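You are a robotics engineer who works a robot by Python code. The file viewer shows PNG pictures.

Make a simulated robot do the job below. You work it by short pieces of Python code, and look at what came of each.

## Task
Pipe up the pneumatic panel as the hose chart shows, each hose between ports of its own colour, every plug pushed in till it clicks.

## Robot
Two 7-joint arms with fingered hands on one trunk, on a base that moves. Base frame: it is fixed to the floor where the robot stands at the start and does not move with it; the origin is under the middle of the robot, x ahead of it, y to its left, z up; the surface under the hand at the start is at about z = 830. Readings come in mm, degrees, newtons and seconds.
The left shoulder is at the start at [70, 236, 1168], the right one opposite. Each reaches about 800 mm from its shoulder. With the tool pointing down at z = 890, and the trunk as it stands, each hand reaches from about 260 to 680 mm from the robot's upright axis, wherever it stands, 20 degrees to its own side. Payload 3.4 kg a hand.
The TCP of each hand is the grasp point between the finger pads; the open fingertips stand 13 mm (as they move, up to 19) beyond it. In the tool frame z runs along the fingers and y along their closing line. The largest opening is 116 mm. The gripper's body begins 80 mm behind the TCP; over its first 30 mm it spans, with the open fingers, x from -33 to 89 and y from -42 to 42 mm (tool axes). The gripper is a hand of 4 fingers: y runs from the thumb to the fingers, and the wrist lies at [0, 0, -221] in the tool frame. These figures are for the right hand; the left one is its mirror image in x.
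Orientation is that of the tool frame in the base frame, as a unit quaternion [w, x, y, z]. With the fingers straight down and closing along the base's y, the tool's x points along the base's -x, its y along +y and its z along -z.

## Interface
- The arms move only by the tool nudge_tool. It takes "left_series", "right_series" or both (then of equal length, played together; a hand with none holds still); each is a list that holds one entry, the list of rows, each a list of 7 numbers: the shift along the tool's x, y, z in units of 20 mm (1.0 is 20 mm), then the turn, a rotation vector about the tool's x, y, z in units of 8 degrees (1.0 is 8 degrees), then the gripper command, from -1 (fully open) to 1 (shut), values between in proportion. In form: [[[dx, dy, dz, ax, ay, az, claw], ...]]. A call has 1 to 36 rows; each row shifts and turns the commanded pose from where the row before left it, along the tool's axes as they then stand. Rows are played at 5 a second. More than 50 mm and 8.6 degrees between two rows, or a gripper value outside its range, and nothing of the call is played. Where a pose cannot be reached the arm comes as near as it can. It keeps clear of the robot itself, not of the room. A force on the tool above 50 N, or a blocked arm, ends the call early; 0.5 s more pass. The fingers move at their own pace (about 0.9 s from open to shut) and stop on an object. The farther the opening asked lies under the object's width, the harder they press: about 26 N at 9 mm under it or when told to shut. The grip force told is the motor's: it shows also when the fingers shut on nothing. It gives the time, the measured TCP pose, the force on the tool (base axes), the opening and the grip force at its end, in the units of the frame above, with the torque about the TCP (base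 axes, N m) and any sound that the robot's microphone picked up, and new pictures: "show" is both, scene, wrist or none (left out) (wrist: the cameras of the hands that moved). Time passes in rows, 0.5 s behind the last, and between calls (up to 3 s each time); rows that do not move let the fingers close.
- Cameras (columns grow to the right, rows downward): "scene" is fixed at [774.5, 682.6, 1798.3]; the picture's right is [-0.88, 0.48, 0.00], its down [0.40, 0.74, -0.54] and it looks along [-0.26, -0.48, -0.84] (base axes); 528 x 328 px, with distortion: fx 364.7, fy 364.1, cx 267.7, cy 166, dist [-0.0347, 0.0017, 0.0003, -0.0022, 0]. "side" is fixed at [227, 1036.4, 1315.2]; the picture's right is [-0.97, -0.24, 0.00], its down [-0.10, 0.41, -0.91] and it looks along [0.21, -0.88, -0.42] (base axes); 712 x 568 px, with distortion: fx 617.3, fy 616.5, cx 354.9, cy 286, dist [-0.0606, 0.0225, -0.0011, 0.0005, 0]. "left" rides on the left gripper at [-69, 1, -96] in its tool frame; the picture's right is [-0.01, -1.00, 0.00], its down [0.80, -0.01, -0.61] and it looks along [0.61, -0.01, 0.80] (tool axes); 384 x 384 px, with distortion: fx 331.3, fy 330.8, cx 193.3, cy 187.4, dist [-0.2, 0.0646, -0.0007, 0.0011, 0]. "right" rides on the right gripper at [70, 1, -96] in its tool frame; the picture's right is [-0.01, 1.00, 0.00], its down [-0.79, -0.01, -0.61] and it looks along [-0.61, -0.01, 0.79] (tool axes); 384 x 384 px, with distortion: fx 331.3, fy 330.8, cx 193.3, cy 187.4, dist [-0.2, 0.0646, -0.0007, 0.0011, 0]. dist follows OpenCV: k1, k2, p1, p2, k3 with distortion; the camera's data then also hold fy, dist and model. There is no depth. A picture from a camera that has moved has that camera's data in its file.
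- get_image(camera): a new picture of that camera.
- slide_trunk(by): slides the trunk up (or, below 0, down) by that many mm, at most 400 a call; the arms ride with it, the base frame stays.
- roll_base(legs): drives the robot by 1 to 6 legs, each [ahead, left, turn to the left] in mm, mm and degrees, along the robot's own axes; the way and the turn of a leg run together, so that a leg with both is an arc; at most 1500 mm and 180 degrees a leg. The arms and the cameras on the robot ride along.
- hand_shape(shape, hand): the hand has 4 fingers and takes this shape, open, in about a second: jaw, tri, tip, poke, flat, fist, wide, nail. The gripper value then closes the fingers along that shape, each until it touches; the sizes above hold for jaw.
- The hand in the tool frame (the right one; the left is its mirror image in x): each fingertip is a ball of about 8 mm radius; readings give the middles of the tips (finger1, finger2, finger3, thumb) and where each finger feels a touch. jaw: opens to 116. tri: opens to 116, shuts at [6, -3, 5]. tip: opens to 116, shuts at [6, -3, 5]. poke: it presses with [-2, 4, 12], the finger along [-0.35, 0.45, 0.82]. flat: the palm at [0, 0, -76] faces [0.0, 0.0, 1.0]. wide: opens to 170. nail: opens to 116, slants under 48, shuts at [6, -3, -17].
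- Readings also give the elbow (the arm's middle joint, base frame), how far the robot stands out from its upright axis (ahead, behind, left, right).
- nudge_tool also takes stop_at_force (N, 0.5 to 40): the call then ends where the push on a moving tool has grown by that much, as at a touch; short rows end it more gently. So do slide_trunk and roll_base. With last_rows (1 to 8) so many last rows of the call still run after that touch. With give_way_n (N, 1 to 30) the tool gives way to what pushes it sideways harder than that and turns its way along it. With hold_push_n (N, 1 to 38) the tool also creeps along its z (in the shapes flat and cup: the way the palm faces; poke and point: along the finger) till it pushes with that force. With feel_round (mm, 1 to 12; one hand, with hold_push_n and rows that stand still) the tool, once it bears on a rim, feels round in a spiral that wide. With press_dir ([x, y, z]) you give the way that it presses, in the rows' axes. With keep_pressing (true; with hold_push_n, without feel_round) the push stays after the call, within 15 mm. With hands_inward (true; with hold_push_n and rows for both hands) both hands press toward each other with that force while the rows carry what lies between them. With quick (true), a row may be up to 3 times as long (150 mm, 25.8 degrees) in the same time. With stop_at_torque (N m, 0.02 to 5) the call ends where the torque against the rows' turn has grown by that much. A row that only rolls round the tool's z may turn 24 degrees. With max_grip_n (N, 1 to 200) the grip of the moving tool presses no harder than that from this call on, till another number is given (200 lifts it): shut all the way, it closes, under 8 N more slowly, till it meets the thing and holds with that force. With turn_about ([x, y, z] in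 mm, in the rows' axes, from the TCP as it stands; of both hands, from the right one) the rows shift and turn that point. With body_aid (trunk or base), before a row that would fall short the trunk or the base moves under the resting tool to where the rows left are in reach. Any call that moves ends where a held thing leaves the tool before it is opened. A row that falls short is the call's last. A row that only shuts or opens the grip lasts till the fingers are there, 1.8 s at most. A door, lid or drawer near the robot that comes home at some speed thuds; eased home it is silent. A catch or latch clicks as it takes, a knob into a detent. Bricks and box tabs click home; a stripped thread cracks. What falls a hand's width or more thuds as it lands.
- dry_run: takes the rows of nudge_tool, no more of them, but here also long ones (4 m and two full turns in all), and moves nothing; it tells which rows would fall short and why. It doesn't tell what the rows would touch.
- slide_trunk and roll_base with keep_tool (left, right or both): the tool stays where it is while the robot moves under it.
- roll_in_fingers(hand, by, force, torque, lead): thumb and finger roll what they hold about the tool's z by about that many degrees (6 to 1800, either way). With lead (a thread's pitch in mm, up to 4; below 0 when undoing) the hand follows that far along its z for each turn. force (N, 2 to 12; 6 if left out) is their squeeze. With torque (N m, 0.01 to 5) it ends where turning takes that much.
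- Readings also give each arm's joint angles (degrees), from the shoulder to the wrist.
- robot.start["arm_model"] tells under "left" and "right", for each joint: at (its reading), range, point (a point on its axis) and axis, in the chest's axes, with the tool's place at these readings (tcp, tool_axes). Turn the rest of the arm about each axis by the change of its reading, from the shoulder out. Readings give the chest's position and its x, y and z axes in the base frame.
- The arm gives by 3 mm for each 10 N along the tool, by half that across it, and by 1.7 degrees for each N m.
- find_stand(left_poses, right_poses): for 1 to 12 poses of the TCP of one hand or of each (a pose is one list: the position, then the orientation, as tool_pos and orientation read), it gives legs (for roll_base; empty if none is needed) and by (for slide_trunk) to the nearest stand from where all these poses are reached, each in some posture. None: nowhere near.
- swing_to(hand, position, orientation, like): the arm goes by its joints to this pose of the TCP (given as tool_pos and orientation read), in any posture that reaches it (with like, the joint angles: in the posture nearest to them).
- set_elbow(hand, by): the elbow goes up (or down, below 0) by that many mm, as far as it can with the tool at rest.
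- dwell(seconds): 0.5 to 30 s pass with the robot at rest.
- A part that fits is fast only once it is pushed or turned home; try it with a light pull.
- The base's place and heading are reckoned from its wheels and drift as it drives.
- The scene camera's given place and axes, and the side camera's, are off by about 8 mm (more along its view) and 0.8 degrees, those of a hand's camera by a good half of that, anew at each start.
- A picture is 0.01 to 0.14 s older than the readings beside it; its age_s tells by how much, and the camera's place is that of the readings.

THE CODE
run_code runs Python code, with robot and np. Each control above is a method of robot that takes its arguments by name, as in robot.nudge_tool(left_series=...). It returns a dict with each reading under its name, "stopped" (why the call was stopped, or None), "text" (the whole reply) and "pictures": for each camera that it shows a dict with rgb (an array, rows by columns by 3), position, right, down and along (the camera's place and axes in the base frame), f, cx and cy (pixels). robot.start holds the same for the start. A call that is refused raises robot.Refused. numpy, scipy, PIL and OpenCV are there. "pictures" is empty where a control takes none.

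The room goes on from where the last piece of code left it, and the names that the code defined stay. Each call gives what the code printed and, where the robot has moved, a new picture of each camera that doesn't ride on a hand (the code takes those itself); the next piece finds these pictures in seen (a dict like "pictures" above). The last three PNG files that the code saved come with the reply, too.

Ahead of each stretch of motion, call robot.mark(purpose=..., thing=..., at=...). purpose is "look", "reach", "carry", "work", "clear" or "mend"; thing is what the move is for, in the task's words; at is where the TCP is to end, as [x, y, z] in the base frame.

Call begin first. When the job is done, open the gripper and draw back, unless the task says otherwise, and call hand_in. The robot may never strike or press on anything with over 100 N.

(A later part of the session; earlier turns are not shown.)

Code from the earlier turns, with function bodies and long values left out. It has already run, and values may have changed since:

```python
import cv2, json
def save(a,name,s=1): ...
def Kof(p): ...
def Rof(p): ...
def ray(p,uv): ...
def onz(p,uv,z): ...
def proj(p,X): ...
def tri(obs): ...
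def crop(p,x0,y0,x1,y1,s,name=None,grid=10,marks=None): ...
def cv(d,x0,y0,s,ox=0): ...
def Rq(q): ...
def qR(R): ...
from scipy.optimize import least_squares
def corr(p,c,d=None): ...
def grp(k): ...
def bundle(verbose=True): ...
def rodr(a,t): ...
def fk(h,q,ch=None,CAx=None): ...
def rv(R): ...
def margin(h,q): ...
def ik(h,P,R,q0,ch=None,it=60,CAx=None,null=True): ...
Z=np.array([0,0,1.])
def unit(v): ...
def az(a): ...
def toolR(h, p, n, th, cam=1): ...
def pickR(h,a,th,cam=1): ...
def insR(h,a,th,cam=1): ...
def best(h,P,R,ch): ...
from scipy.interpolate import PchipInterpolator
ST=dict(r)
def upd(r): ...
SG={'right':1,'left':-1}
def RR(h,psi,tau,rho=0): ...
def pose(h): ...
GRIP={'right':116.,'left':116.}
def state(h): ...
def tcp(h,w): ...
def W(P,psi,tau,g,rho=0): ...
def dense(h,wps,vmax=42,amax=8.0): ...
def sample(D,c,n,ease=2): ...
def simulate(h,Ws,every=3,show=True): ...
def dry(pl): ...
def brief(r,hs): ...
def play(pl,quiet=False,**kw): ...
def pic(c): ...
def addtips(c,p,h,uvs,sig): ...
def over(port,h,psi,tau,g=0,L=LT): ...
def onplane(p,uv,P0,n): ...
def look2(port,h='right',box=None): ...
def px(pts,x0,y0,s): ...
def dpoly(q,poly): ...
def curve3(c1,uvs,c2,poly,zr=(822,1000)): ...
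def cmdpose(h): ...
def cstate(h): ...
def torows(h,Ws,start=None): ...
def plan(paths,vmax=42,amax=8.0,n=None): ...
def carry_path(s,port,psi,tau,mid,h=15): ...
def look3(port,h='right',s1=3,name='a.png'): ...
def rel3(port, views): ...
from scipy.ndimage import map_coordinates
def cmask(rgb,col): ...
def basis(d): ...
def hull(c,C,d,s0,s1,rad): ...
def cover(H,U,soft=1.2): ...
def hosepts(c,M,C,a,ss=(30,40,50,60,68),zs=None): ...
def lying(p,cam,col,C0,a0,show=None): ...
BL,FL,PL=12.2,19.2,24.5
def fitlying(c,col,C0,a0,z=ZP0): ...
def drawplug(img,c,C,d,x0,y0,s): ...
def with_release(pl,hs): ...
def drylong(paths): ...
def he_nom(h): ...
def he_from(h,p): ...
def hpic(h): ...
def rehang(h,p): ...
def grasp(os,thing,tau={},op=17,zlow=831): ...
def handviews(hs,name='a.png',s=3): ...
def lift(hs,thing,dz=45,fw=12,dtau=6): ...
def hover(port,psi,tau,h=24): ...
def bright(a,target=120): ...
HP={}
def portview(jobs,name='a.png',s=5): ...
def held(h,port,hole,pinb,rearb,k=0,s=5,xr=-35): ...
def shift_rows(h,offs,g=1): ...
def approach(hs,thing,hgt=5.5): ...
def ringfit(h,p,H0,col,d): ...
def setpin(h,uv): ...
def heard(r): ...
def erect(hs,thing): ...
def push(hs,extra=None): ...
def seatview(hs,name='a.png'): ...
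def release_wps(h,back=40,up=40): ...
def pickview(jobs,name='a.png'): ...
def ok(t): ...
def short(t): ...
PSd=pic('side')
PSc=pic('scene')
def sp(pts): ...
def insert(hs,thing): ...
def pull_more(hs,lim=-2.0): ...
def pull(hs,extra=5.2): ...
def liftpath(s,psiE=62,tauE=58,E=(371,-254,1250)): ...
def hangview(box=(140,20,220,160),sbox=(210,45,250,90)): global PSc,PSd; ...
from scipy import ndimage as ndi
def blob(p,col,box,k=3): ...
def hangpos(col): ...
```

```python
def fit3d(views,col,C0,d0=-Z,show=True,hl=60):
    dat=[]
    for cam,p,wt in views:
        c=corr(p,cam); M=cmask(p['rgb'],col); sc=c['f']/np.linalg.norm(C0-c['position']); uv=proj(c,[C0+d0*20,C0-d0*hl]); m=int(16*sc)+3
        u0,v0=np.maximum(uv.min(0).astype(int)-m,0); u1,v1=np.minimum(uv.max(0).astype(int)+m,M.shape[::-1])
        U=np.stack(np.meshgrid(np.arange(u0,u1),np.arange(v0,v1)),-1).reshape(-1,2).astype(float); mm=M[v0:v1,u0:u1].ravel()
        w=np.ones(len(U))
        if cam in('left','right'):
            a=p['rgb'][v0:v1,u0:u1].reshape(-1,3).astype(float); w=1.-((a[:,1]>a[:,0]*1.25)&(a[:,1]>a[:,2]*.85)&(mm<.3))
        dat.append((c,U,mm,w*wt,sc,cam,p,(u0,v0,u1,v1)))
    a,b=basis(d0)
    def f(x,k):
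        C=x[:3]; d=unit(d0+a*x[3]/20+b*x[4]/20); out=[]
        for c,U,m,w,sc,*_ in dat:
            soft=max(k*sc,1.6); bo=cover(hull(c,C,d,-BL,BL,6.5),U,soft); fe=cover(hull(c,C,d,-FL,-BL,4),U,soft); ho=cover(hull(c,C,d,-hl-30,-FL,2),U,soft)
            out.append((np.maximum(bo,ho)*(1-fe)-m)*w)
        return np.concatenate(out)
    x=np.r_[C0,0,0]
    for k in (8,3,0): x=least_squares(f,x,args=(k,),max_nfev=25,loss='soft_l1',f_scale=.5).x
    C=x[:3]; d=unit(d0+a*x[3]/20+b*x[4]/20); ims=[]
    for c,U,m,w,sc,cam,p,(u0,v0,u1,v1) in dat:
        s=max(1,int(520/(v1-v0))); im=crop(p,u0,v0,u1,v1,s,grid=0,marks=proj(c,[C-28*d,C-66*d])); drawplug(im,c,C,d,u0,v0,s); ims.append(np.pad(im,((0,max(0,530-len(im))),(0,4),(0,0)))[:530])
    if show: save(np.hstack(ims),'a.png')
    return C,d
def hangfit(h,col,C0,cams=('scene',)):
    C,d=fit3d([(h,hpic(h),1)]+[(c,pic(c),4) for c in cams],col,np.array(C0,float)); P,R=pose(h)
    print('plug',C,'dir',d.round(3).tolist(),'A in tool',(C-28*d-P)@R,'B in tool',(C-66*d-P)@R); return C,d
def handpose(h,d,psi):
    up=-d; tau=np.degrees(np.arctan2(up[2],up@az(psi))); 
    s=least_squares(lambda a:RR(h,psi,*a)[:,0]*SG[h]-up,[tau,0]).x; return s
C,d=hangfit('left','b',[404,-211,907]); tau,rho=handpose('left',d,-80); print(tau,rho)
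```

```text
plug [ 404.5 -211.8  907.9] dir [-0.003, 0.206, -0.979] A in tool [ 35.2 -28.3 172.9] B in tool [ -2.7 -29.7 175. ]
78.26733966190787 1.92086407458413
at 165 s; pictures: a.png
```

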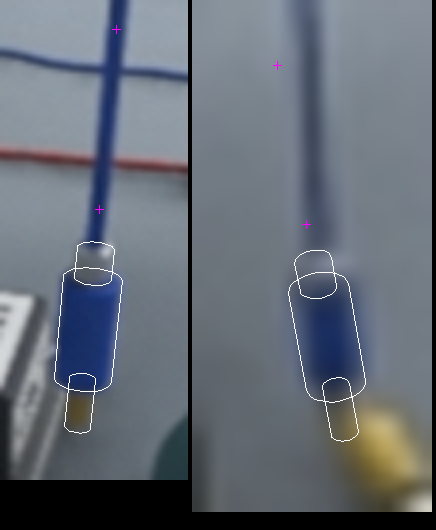

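```python
def hangfit(h,col,C0,cam2='scene'):
    p=hpic(h); p2=pic(cam2); C,d=fit3d([(h,p,1),(cam2,p2,4)],col,np.array(C0,float),show=False); c=corr(p,h); c2=corr(p2,cam2)
    a=p2['rgb'].astype(np.float32); sc={'b':a[...,2]-a[...,0]*1.3,'r':a[...,0]-a[...,1]*1.2}[col]; sc=cv2.GaussianBlur(sc,(0,0),.8)
    pts=[]
    for s in (26,34,42,50,58,66,74):
        X=C-s*d; v=unit(X-c['position']); t=np.arange(-25,25,.5); U=proj(c2,X+np.outer(t,v)); w=map_coordinates(sc,[U[:,1],U[:,0]],order=3); pts.append(X+t[w.argmax()]*v)
    pts=np.array(pts); D=pts-C; d2=-unit(np.median(D/np.linalg.norm(D,axis=1)[:,None],axis=0)); P,R=pose(h)
    print('plug',C,'dir',d2.round(3).tolist(),'A in tool',(C-28*d2-P)@R,'B in tool',(C-66*d2-P)@R)
    ims=[]
    for cc,pp in ((c,p),(c2,p2)):
        k=cc['f']/np.linalg.norm(C-cc['position']); uv=proj(cc,[C+d2*25,C-d2*75]); m=int(16*k)+3; u0,v0=np.maximum(uv.min(0).astype(int)-m,0); u1,v1=np.minimum(uv.max(0).astype(int)+m,pp['rgb'].shape[1::-1])
        s=max(1,int(520/(v1-v0))); im=crop(pp,u0,v0,u1,v1,s,grid=0,marks=proj(cc,[C-28*d2,C-66*d2])); drawplug(im,cc,C,d2,u0,v0,s); ims.append(np.pad(im,((0,max(0,530-len(im))),(0,4),(0,0)))[:530])
    save(np.hstack(ims),'a.png'); return C,d2
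C,d=hangfit('left','b',[404,-211,907]); tau,rho=handpose('left',d,-80); print(tau,rho)
A=C-28*d; tau=min(tau,88); Rg=RR('left',-80,tau,rho)
pl=plan({'left':[W(A-32*Rg[:,2]+[-1.5,0,0],-80,tau,26,rho)]},vmax=36); t=dry(pl); print(short(t))
if ok(t):
    robot.mark(purpose='reach',thing='hanging end of the blue hose',at=tcp('left',pl['left'][-1])[0].tolist())
    r=play(pl); C,d=hangfit('left','b',C); save(np.hstack([crop(hpic('left'),96,40,296,340,2),crop(pic('scene'),205,35,265,95,10)]),'b.png')
```

```text
plug [ 404.5 -211.8  907.9] dir [0.007, -0.009, -1.0] A in tool [ 35.5 -27.5 166.8] B in tool [ -2.  -27.9 160.8]
90.55853097264028 0.3273024314036801
['every row is in reach']
left G [ 397.3 -179.7  935.8  -79.6   88.2    0.3] F [-0.5, 0.3, 0.3] T [-0.05, -0.02, 0.02] w 25.1 gf 0.1 q [  45.   21.  -79.  101.  -66.    5. -157.]
t 166.3 stopped None ["left joints allow a turn about the tool's z of: [20.0, -360.0]"]
plug [ 404.2 -212.3  908.3] dir [0.012, -0.026, -1.0] A in tool [17.5  0.7 15. ] B in tool [-20.4   0.6  12.8]
at 166 s; pictures: scene, side, a.png, b.png
```

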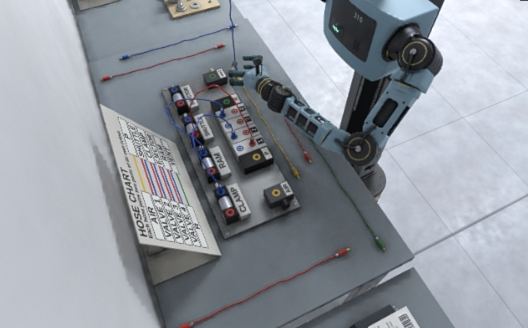

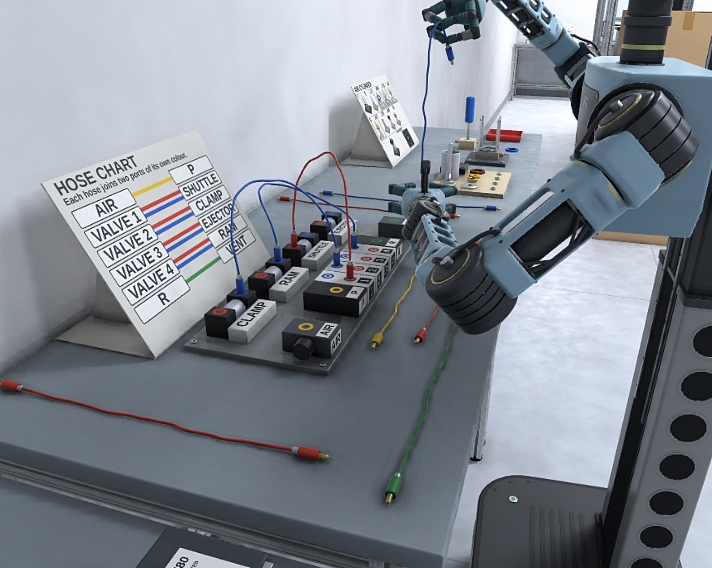

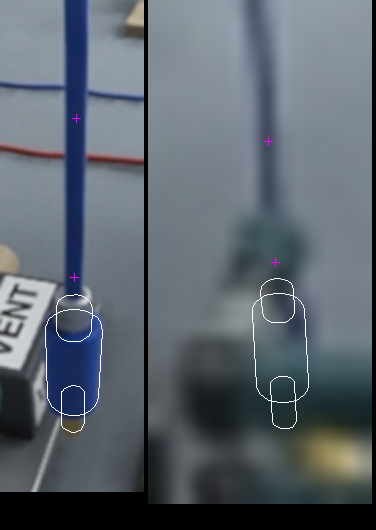

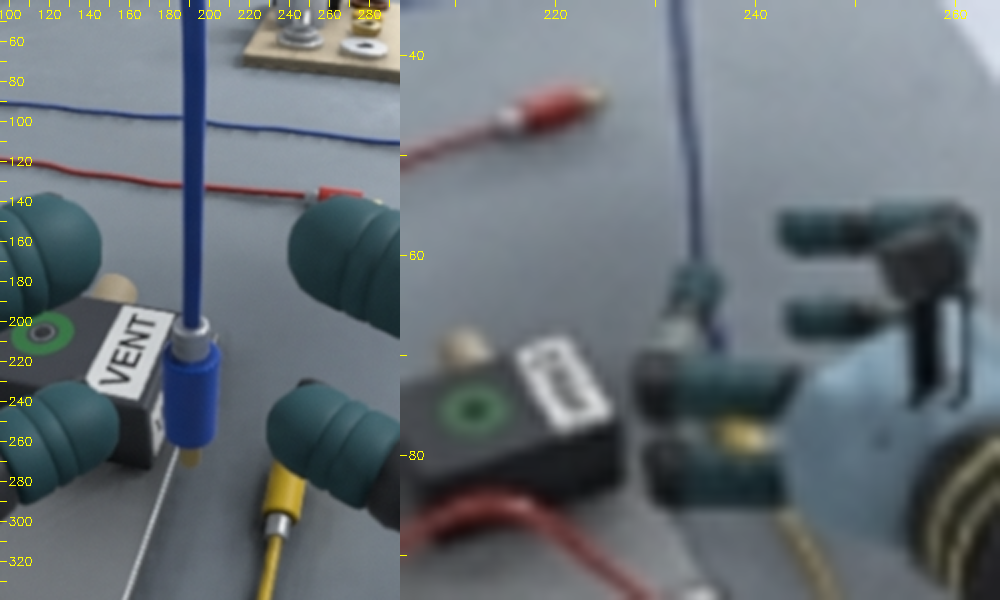

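```python
def takehang(h,C,d,thing,op=20):
    P,R=pose(h); a=(C-28*d-P)@R; v=R@(a-np.array([-19*SG[h],0,-16.]))
    robot.mark(purpose='reach',thing=thing,at=(P+v).tolist())
    r=upd(robot.nudge_tool(**{h+'_series':[shift_rows(h,np.outer([.4,.75,.95,1],v),g=1-op/58)]})); a=crop(hpic(h),110,110,280,350,2)
    r=upd(robot.nudge_tool(**{h+'_series':[[[0,0,0,0,0,0,1]]]},max_grip_n=7)); GRIP[h]=0; brief(r,[h]); print(r[h+'_fingertips'])
    save(np.hstack([a,crop(hpic(h),110,110,280,350,2)]),'a.png')
takehang('left',C,d,'hanging end of the blue hose')
```

```text
left G [ 402.8 -210.5  939.1  -79.6   88.     0.4] F [0.7, 1.2, 0.1] T [-0.01, 0.01, -0.01] w 0.1 gf 3.5 q [  48.   16.  -82.   95.  -66.    3. -154.]
t 168.8 stopped None ['left_touch: [-, -, [24.0, -3.6, -16.3], -]', "left joints allow a turn about the tool's z of: [30.0, -360.0]"]
[[-18.5, 9.7, -15.9], [18.9, 7.6, -16.7], [18.9, -7.4, -16.2], [-19.2, -7.1, -16.6]]
at 169 s; pictures: scene, side, a.png
```

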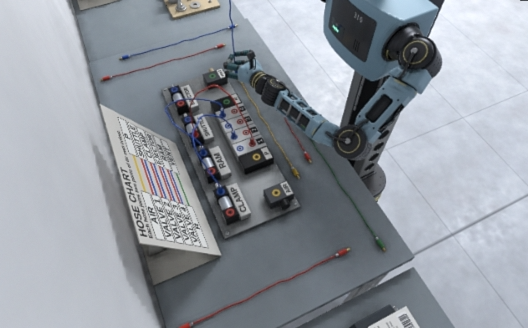

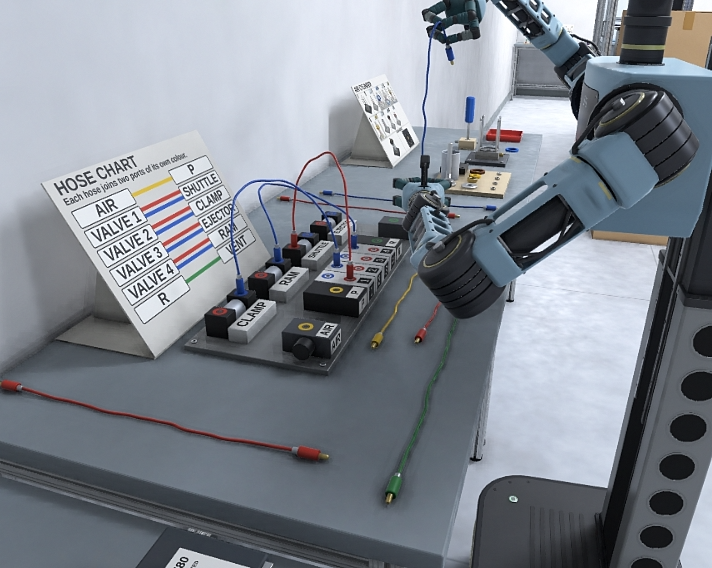

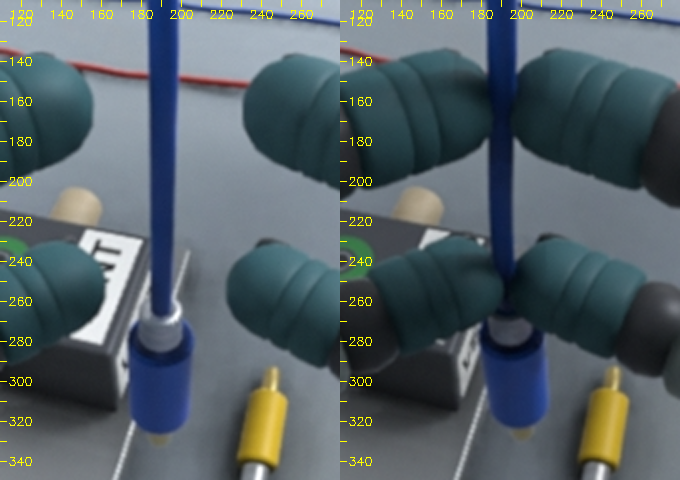

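```python
def plan_sync(paths,vmax=38,amax=8.0):
    hs=list(paths); Wp={h:np.array([cstate(h)]+list(paths[h])) for h in hs}
    seg=lambda h,a,b: max(np.linalg.norm(tcp(h,b)[0]-tcp(h,a)[0])/vmax,np.degrees(np.linalg.norm(rv(tcp(h,a)[1].T@tcp(h,b)[1])))/amax)
    u=np.r_[0,np.cumsum([max(.3,*[seg(h,Wp[h][i],Wp[h][i+1]) for h in hs]) for i in range(len(Wp[hs[0]])-1)])]
    D={h:PchipInterpolator(u,Wp[h])(np.linspace(0,u[-1],300)) for h in hs}
    c=np.r_[0,np.cumsum([max(1e-6,*[seg(h,D[h][i],D[h][i+1]) for h in hs]) for i in range(299)])]; n=int(np.ceil(c[-1]+1.45))
    return {h:sample(D[h],c,n) for h in hs}
def bdist(pl):
    B={h:np.array([tcp(h,w)[0]+tcp(h,w)[1]@[19*SG[h],0,-17.5] for w in pl[h]]) for h in pl}; return np.linalg.norm(B['left']-B['right'],axis=1).round()
def check(pl):
    t=dry(pl); print(len(next(iter(pl.values()))),short(t),{h:round(simulate(h,pl[h],show=False)) for h in pl}); return ok(t)
eL=hover('b1',-84,71,20); eR=hover('SHb',60,67,22)
pl=plan_sync({'left':[W([392,-60,1010],-80,82,0),W([420,95,1015],-82,75,0),W([505,125,965],-84,71,0),W([528,55,936],-84,71,0),eL,eL],
              'right':[W([420,-215,1195],64,60,0),W([500,-120,1150],62,62,0),W([570,-115,1115],60,64,0),W([603,-195,1010],60,67,0),W([614,-165,950],60,67,0),eR]})
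print(bdist(pl))
if check(pl):
    robot.mark(purpose='carry',thing='blue hose to valve 1 and SHUTTLE',at=tcp('right',eR)[0].tolist())
    r=play(pl); portview({'left':'b1','right':'SHb'})
    save(np.hstack([HP['left']['rgb'],HP['right']['rgb']]),'b.png')
```

```text
[295. 267. 244. 230. 226. 230. 233. 237. 243. 253. 262. 269. 268. 265. 261. 251. 232. 208. 185. 171. 165.]
21 ['every row is in reach'] {'left': 14, 'right': 21}
left G [529.9  49.2 937.5 -84.2  71.1   0.1] F [-0.3, 0.1, 0.2] T [0.02, 0.02, -0.01] w 0.1 gf 3.5 q [  57.   44.  -68.   87.  -46.   46. -167.]
right G [637.8 -94.9 940.1  60.   66.8  -0.1] F [-0.3, -0.1, -0.1] T [0.03, 0.02, 0.0] w 0.0 gf 7.4 q [  72.   42.  -86.   76.  -42.   28. -157.]
t 174.1 stopped None ['left_touch: [-, -, [23.8, -3.8, -16.4], -]', "left joints allow a turn about the tool's z of: [10.0, -360.0]", "right joints allow a turn about the tool's z of: [360.0, -20.0]"]
at 174 s; pictures: scene, side, a.png, b.png
```

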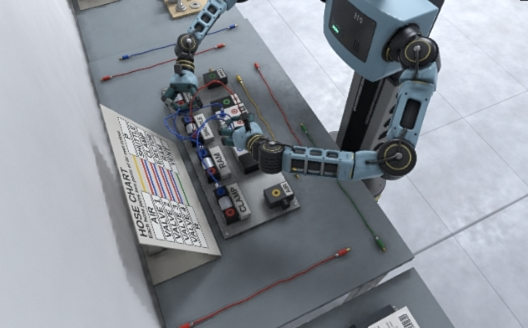

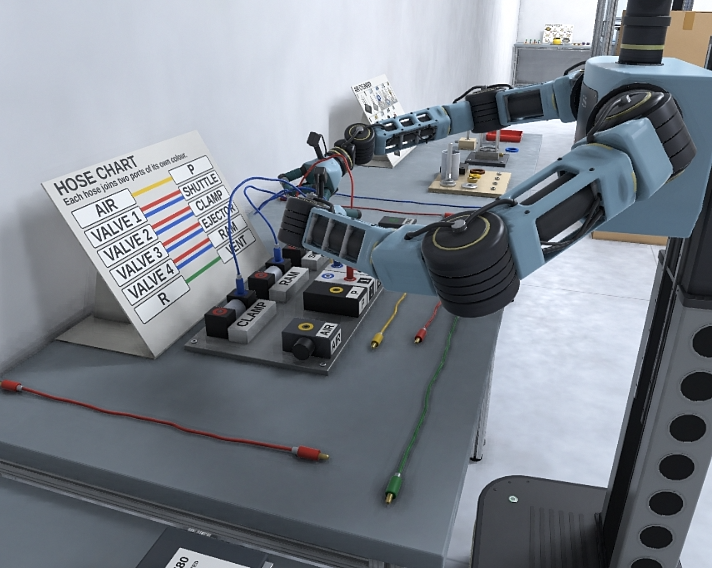

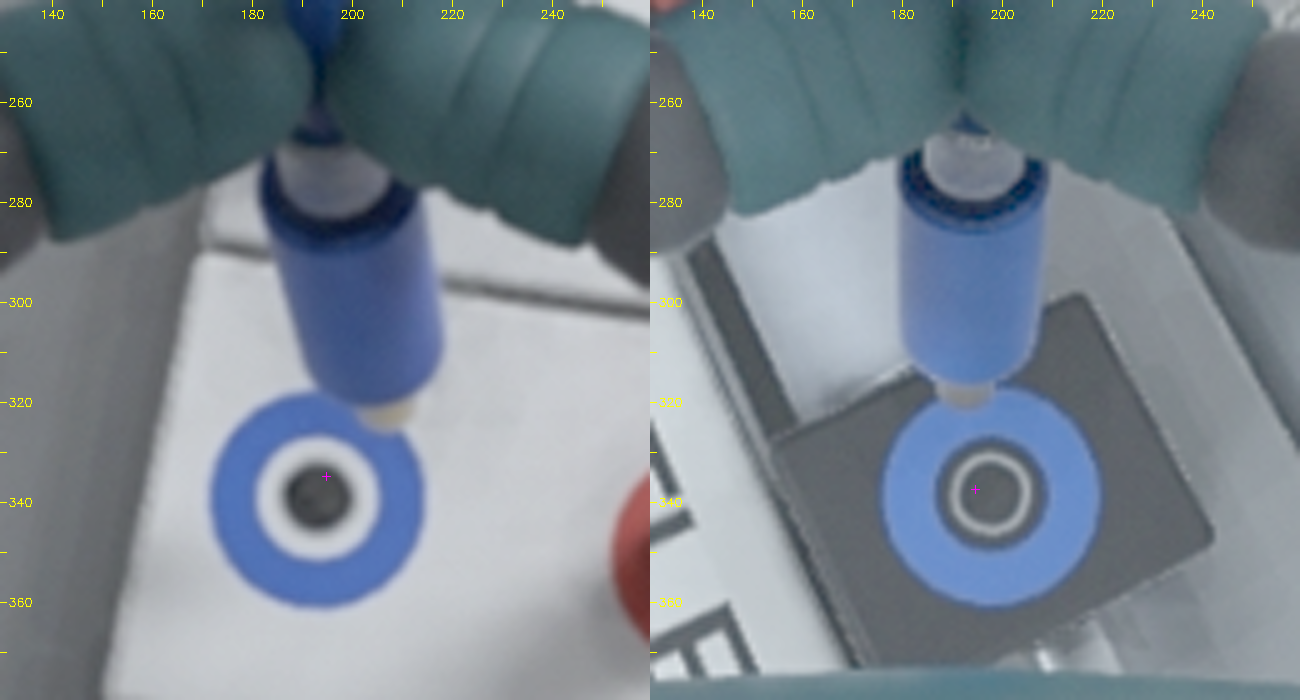

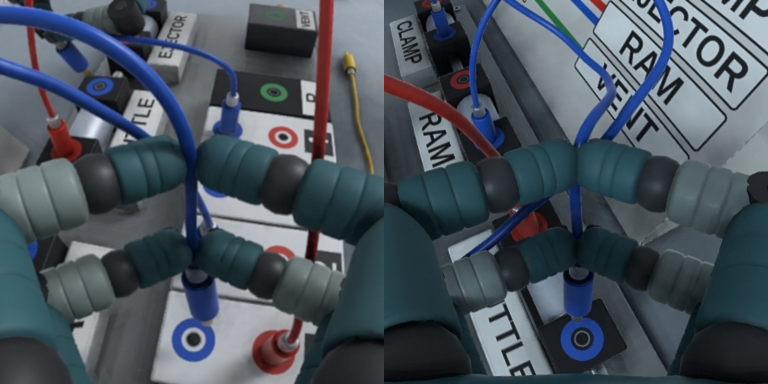

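```python
def refresh(h,pinb,k,s=5):
    # follow the pin from the picture that was read to a fresh one
    u,v=int(round(130+(pinb[0]-130*s*k)/s-.5)),int(round(240+pinb[1]/s-.5)); old=HP[h]['rgb']; p=hpic(h); up=lambda a:cv2.resize(a,None,fx=4,fy=4,interpolation=cv2.INTER_CUBIC).astype(np.float32)
    T=up(old[v-22:v-1,u-17:u+18]); I=up(p['rgb'][v-30:v+7,u-25:u+26]); m=cv2.matchTemplate(I,T,cv2.TM_CCOEFF_NORMED); j,i=np.unravel_index(m.argmax(),m.shape)
    d=np.array([i-32,j-32])/4; print(h,'pin drift px',d,round(float(m.max()),2)); return np.array(pinb)+d*s
def do_insert(jobs,thing):
    for k,(h,(port,hole,pinb,rearb)) in enumerate(jobs.items()): held(h,port,hole,refresh(h,pinb,k),rearb,k)
    hs=list(jobs); done=insert(hs,thing); print('snapped all:',done)
    if done: pull(hs)
    return done
done=do_insert({'left':('b1',(318,497),(387,435),(338,253)),'right':('SHb',(991,493),(965,410),(972,236))},'blue hose plugs into valve 1 and SHUTTLE')
```

```text
left pin drift px [0. 0.] 1.0
left hole-map [0.6 2.2 0. ] tip-hole [-5.7 -5.8 23.2] tip [ 69.1  -6.9 -15.4] rear [ 35.   -1.8 -16.4] tilt 19
right pin drift px [0. 0.] 1.0
right hole-map [ 1.2 -1.2  0. ] tip-hole [ 2.3  9.3 21.6] tip [-69.5   0.1 -14.7] rear [-35.    0.9 -16.2] tilt 21
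left G [534.6  53.4 920.2 -84.2  71.1   0.1] F [1.2, -0.1, 0.6] T [0.01, 0.01, 0.03] w 0.1 gf 3.1 q [  55.   42.  -68.   83.  -45.   48. -170.]
right G [ 635.8 -103.9  925.5   60.2   67.1   -0. ] F [0.4, -0.2, 0.5] T [0.04, 0.0, 0.0] w 0.0 gf 7.1 q [  69.   42.  -84.   75.  -41.   28. -160.]
t 175.4 stopped None ['left_touch: [-, -, [23.9, -3.4, -16.4], -]', "left joints allow a turn about the tool's z of: [10.0, -360.0]", "right joints allow a turn about the tool's z of: [360.0, -20.0]"]
left tip-hole [-0.6 -1.1  5.9] res 0.04
right tip-hole [0.3 0.2 6.9] res 0.04
erect {'left': [-1.1, -0.7, 3.7], 'right': [-0.2, 0.3, 6.5]} None []
push {'left': [2.1, -0.9, 18.8], 'right': [1.1, 1.0, 20.2]} None ['heard: snap, snap']
left J over port [-0.5  0.1 26.7]
right J over port [-1.3 -1.  29.6]
snapped all: True
pull {'left': [-0.4, 0.7, -3.9], 'right': [0.1, -0.3, -1.9]} []
left J over port [ 1.3  0.5 31.7]
right J over port [ 0.4 -1.2 34.3]
at 180 s; pictures: scene, side, b.png, a.png
```

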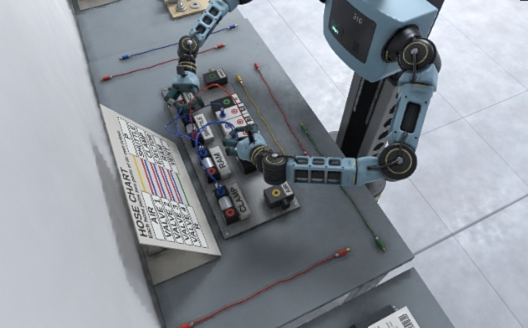

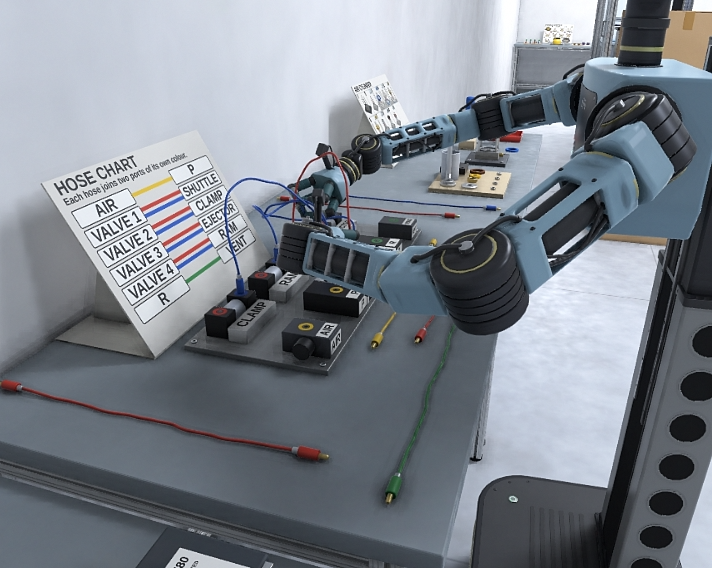

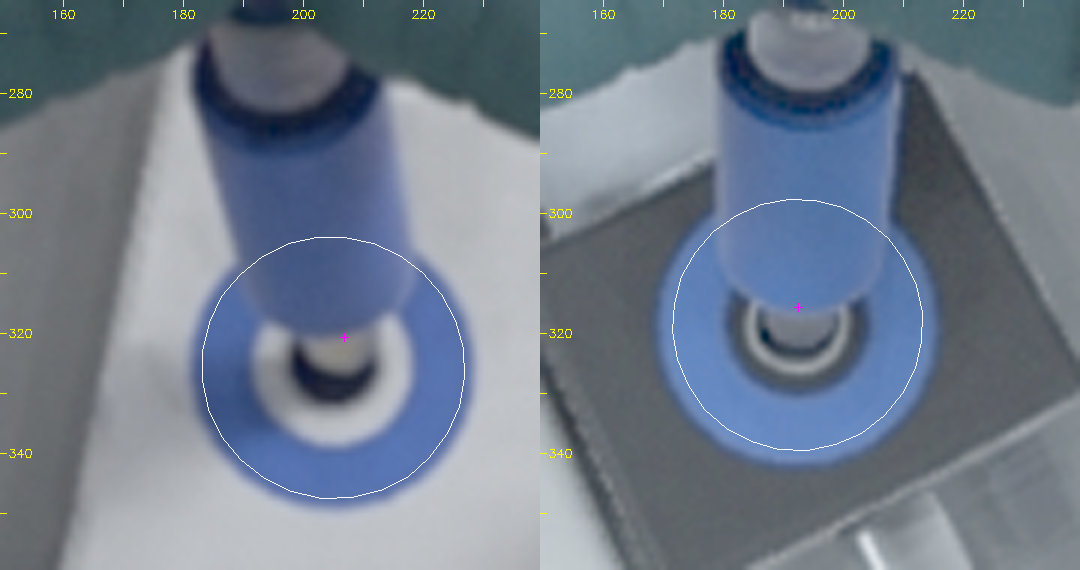

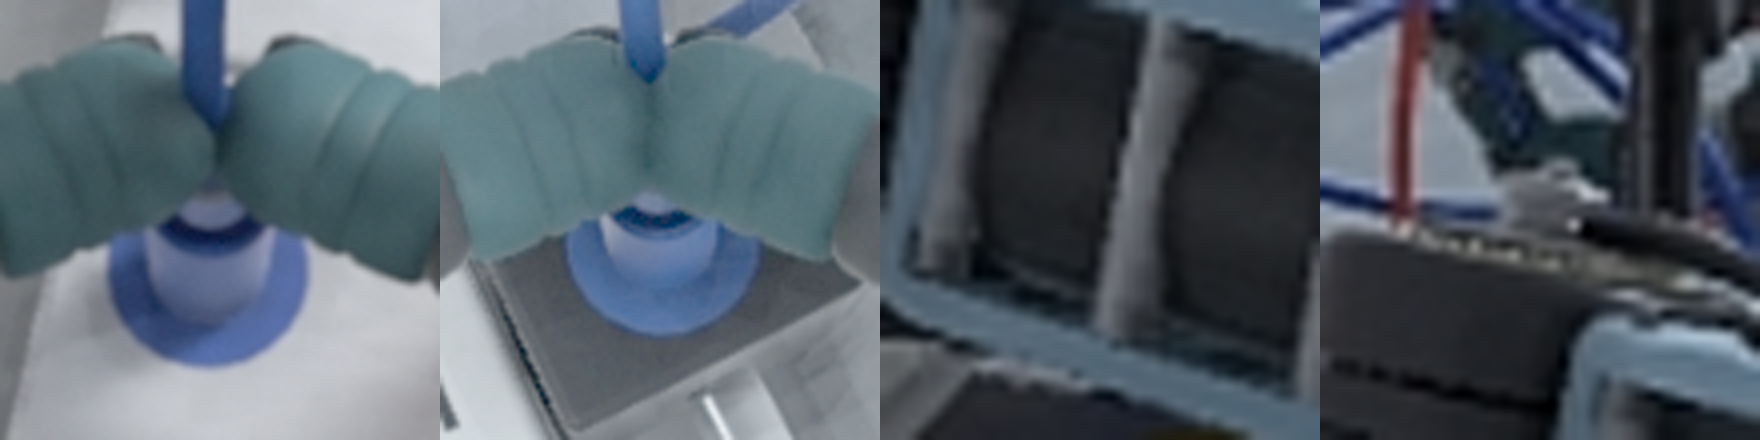

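```python
import inspect
print({h:cstate(h).round(1) for h in ('left','right')})
save(pic('scene')['rgb'],'a.png',2); save(pic('side')['rgb'],'b.png',1.5)
```

```text
{'left': array([528.2,  66.5, 907.5, -84.2,  71.1,   0.1,   0. ]), 'right': array([ 626.3, -117.4,  915.2,   60.1,   66.9,   -0. ,    0. ])}
at 180 s; pictures: scene, side, a.png, b.png
```

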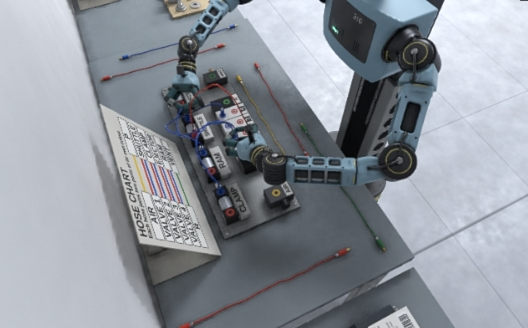

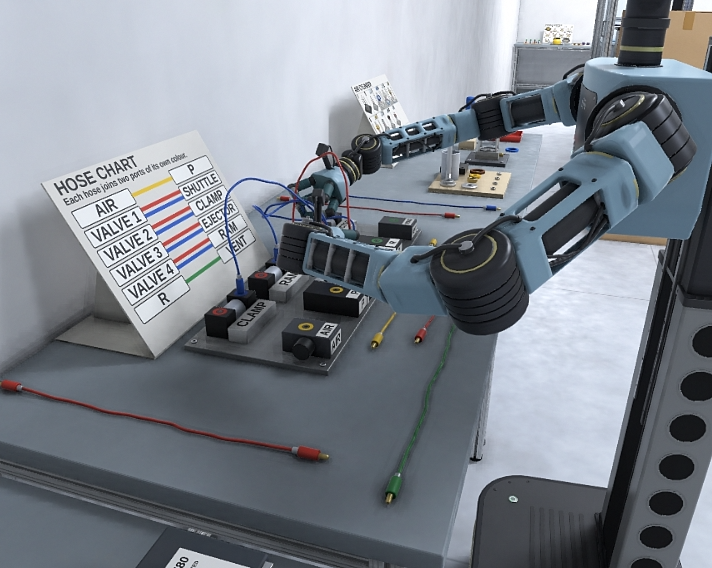

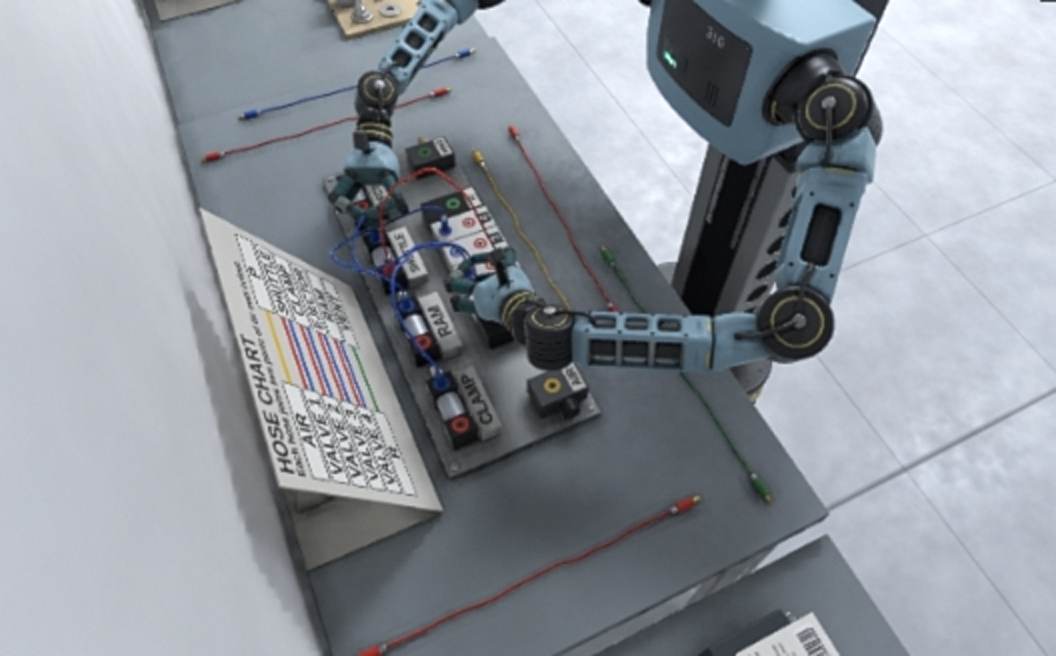

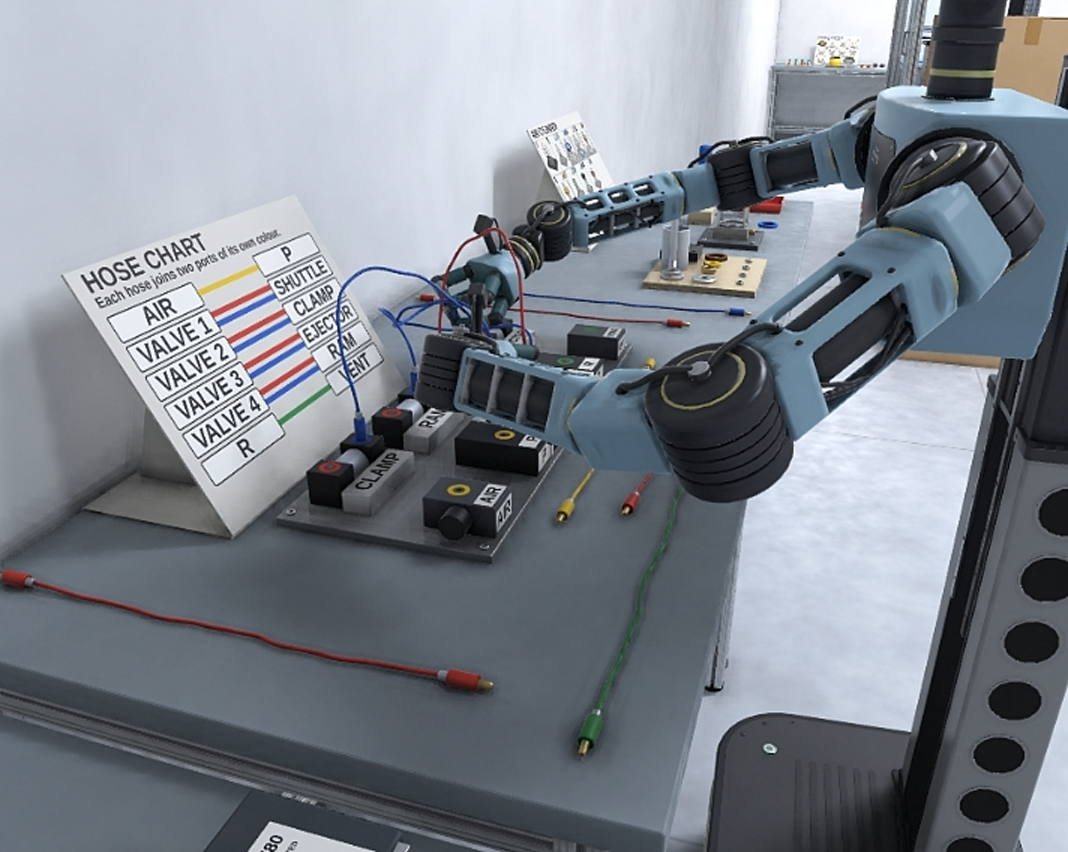

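```python
a=hpic('left')['rgb']; b=hpic('right')['rgb']
save(np.hstack([a,b]),'a.png',2)
ps=pic('scene'); crop(ps,150,60,290,200,7,'b.png',grid=0)
pd=pic('side'); crop(pd,200,120,440,300,4,'c.png',grid=0)
for h in ('left','right'): print(h, ST[h+'_joint angles'], ST[h+'_ft_force'])
```

```text
left [50.5, 43.5, -63.5, 84.0, -47.4, 49.4, -171.1] [-0.4, 0.7, -3.9]
right [67.0, 44.6, -81.9, 76.7, -41.1, 28.7, -161.6] [0.1, -0.3, -1.9]
at 180 s; pictures: a.png, b.png, c.png
```

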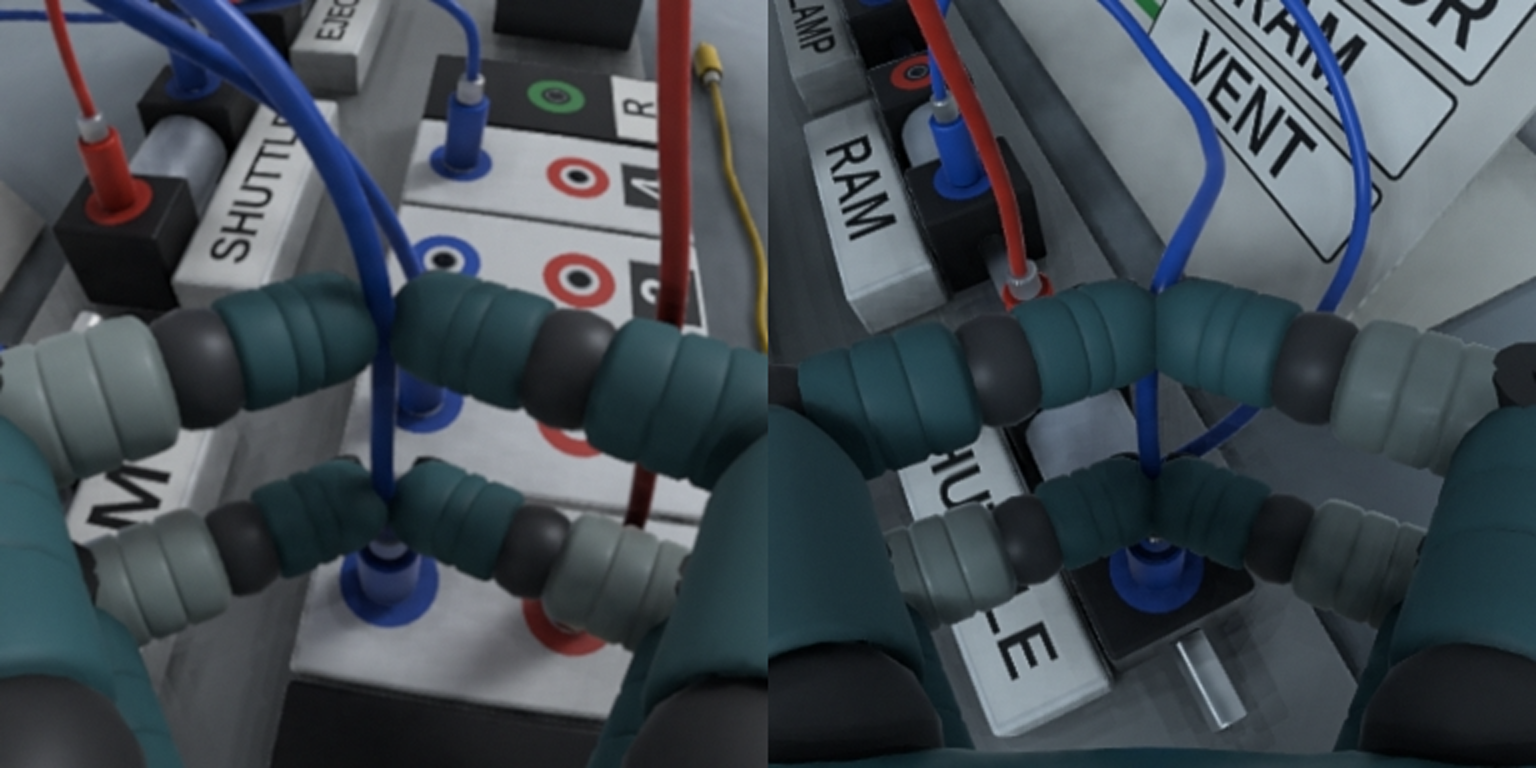

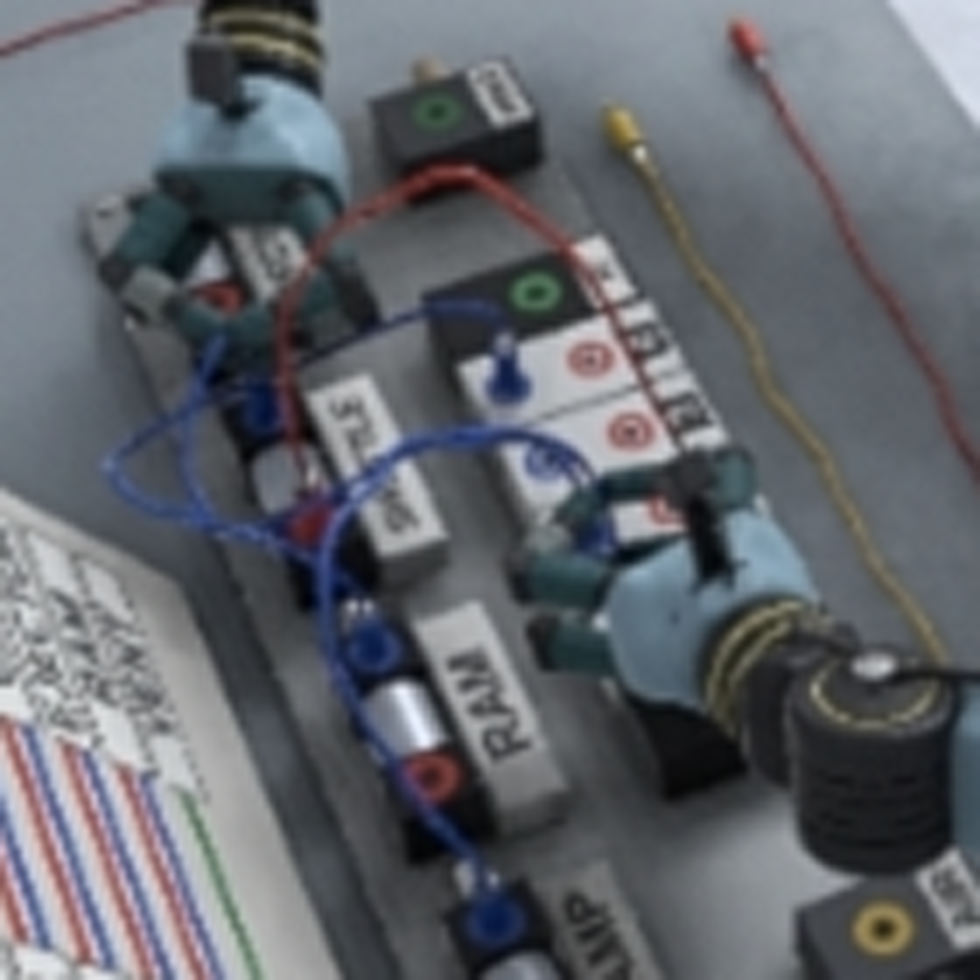

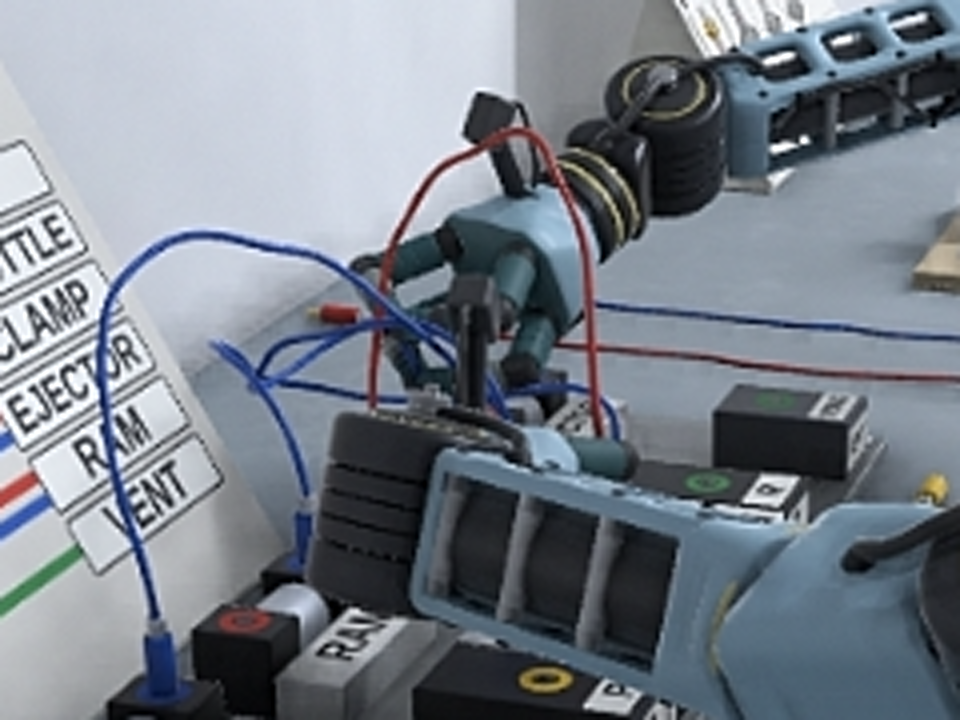

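```python
def chain(h,wps,vmax=42):
    D,c=dense(h,[cstate(h)]+list(wps),vmax,8); return sample(D,c,int(np.ceil(c[-1])))
def endq(h,Ws):
    q=np.array(ST[h+'_joint angles']); ch=np.array(ST['chest position']); C=np.array(ST['chest axes']).T; ms=[]
    for w in Ws:
        q,e,pts=ik(h,*tcp(h,w),q,ch,it=14,CAx=C); ms.append(margin(h,q).min()-e)
    return q.round(),np.round(ms),pts[3].round()
def coarse(h,wps):
    return robot.dry_run(**{h+'_series':[torows(h,np.array(wps))]})['text']
pre=[W([500,110,960],-84,72,24),W([400,60,985],-82,80,26),W([400,-30,980],-80,82,26),W([404,-212,936],-80,88,0),W([410,-120,1000],-60,76,0)]
for port in ('b3','r3'):
  for psi in (-45,-30,-20,-5,5):
    wp=pre+[hover(port,psi,68,24),hover(port,psi,68,-8)]
    q,ms,el=endq('left',chain('left',wp)); print(port,psi,q,ms[-8:].min(),el, short(coarse('left',wp))[:3])
```

```text
b3 -45 [  25.   18.  -45.  105. -156.   41.  -82.] 6.0 [202. 302. 928.] ['every row is in reach']
b3 -30 [ 120.   -8. -147.  107. -164.   52.   62.] -119.0 [ 318.  182. 1273.] ['every row is in reach']
b3 -20 [ 118.  -10. -147.  106. -164.   58.   61.] -104.0 [ 318.  172. 1265.] ['every row is in reach']
b3 -5 [ 103.   -1. -131.  101. -157.   75.   40.] -147.0 [ 342.  211. 1203.] ['every row is in reach']
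b3 5 [ -22.  -23.   -8.  108. -164.   17. -146.] -366.0 [  2. 125. 919.] ['every row is in reach']
r3 -45 [  14.   17.  -41.  115. -161.   45.  -86.] 3.0 [159. 295. 908.] ['every row is in reach']
r3 -30 [ 125.  -14. -147.  116. -164.   59.   69.] -206.0 [ 301.  154. 1290.] ['every row is in reach']
r3 -20 [ 118.   -9. -144.  114. -164.   66.   60.] -172.0 [ 318.  177. 1268.] ['every row is in reach']
r3 -5 [ -33.  -23.  -19.  116. -164.   24. -138.] -365.0 [-43. 120. 939.] ['every row is in reach']
r3 5 [ -44.  -23.  -22.  115. -164.   11. -155.] -357.0 [-81. 118. 965.] ['every row is in reach']
at 180 s; pictures: scene, side
```

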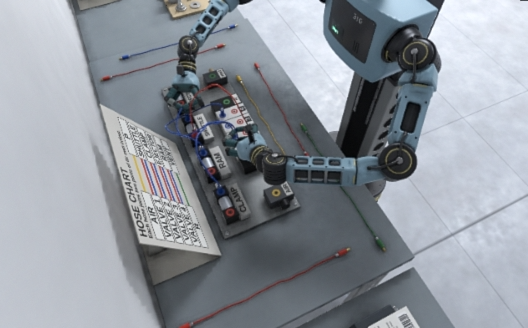

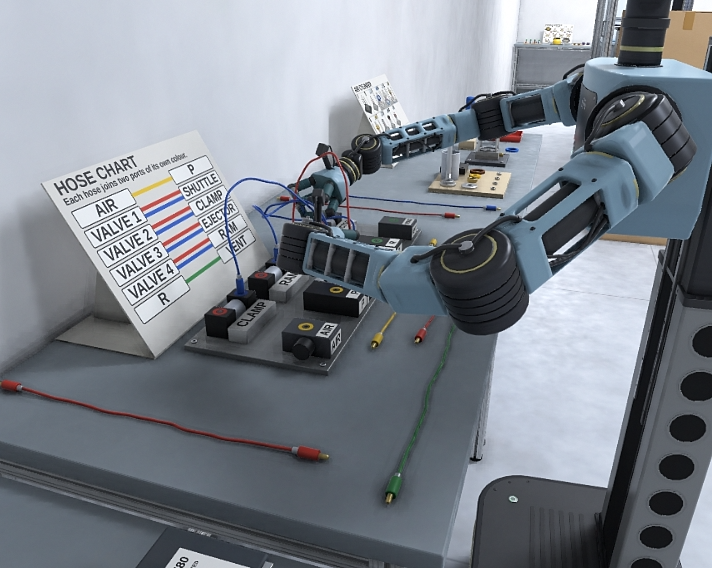

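```python
rng=np.random.default_rng(0)
def allsol(h,w,n=60):
    ch=np.array(ST['chest position']); C=np.array(ST['chest axes']).T; out=[]
    for i in range(n):
        q0=np.array([rng.uniform(0,120),rng.uniform(10,70),rng.uniform(-100,0),rng.uniform(60,120),rng.uniform(-160,160),rng.uniform(-100,100),rng.uniform(-170,170)])
        q,e,pts=ik(h,*tcp(h,w),q0,ch,it=80,CAx=C)
        if e<1 and not any(np.abs(q-o[0]).max()<25 for o in out): out.append((q,pts[3]))
    for q,el in sorted(out,key=lambda o:-margin(h,o[0]).min()): print('  ',q.round(),'m',round(margin(h,q).min()),'elbow',el.round())
for lab,h,w in (('L b3 -5','left',hover('b3',-5,68,0)),('L r3 -15','left',hover('r3',-15,68,0)),('L handover','left',W([404,-212,936],-80,88,0)),('R EJr 0','right',hover('EJr',0,68,0)),('R EJr 25','right',hover('EJr',25,68,0)),('R r4 20','right',hover('r4',20,68,0))):
    print(lab); allsol(h,w,40)
```

```text
L b3 -5
   [ 22.   1. -51. 101. -33. -68. 141.] m 24 elbow [191. 218. 914.]
   [  95.    6. -122.  101.   17.  -78. -150.] m 22 elbow [ 346.  240. 1170.]
   [ 19.  -2. -48. 101. 145.  66. -42.] m 19 elbow [177. 206. 909.]
   [ 104.   -0. -130.  101. -156.   75.   39.] m 8 elbow [ 342.  213. 1207.]
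L r3 -15
   [ 16.   8. -52. 113. -26. -64. 134.] m 31 elbow [163. 249. 902.]
   [  97.   11. -124.  113.   10.  -76. -150.] m 22 elbow [ 344.  265. 1178.]
   [ 11.   3. -47. 113. 152.  61. -53.] m 12 elbow [141. 230. 895.]
   [ 109.    1. -134.  113. -163.   73.   45.] m 1 elbow [ 337.  220. 1232.]
L handover
   [  57.   15.  -91.   94. -110.   -5. -103.] m 38 elbow [ 298.  280. 1012.]
   [ 54.  15. -88.  94.  47.   3.  97.] m 38 elbow [ 292.  280. 1003.]
   [ 35.  11. -67.  94.  88. -16.  39.] m 34 elbow [237. 263. 944.]
   [  39.   13.  -72.   94.  -87.   12. -142.] m 30 elbow [251. 269. 956.]
R EJr 0
   [ 22.  20. -24. 100.  -6. -51. 124.] m 43 elbow [ 192. -320.  928.]
   [  98.   41. -127.  100.    5.  -52. -156.] m 16 elbow [ 294. -398. 1176.]
R EJr 25
   [ 32.  43. -39.  97.  38. -30. 105.] m 47 elbow [ 204. -410.  993.]
   [  27.   36.  -28.   97. -140.   35.  -86.] m 24 elbow [ 196. -387.  967.]
   [  99.   49. -128.   97.  -21.  -20. -148.] m 19 elbow [ 268. -429. 1173.]
   [ 102.   47. -133.   97.  155.   21.   40.] m 9 elbow [ 273. -422. 1185.]
R r4 20
   [  3.  23. -33. 128.  -6. -53. 118.] m 16 elbow [ 108. -329.  904.]
   [  98.   40. -130.  128.   -7.  -63. -156.] m 16 elbow [ 297. -394. 1173.]
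at 180 s; pictures: none, as the robot has not moved
```

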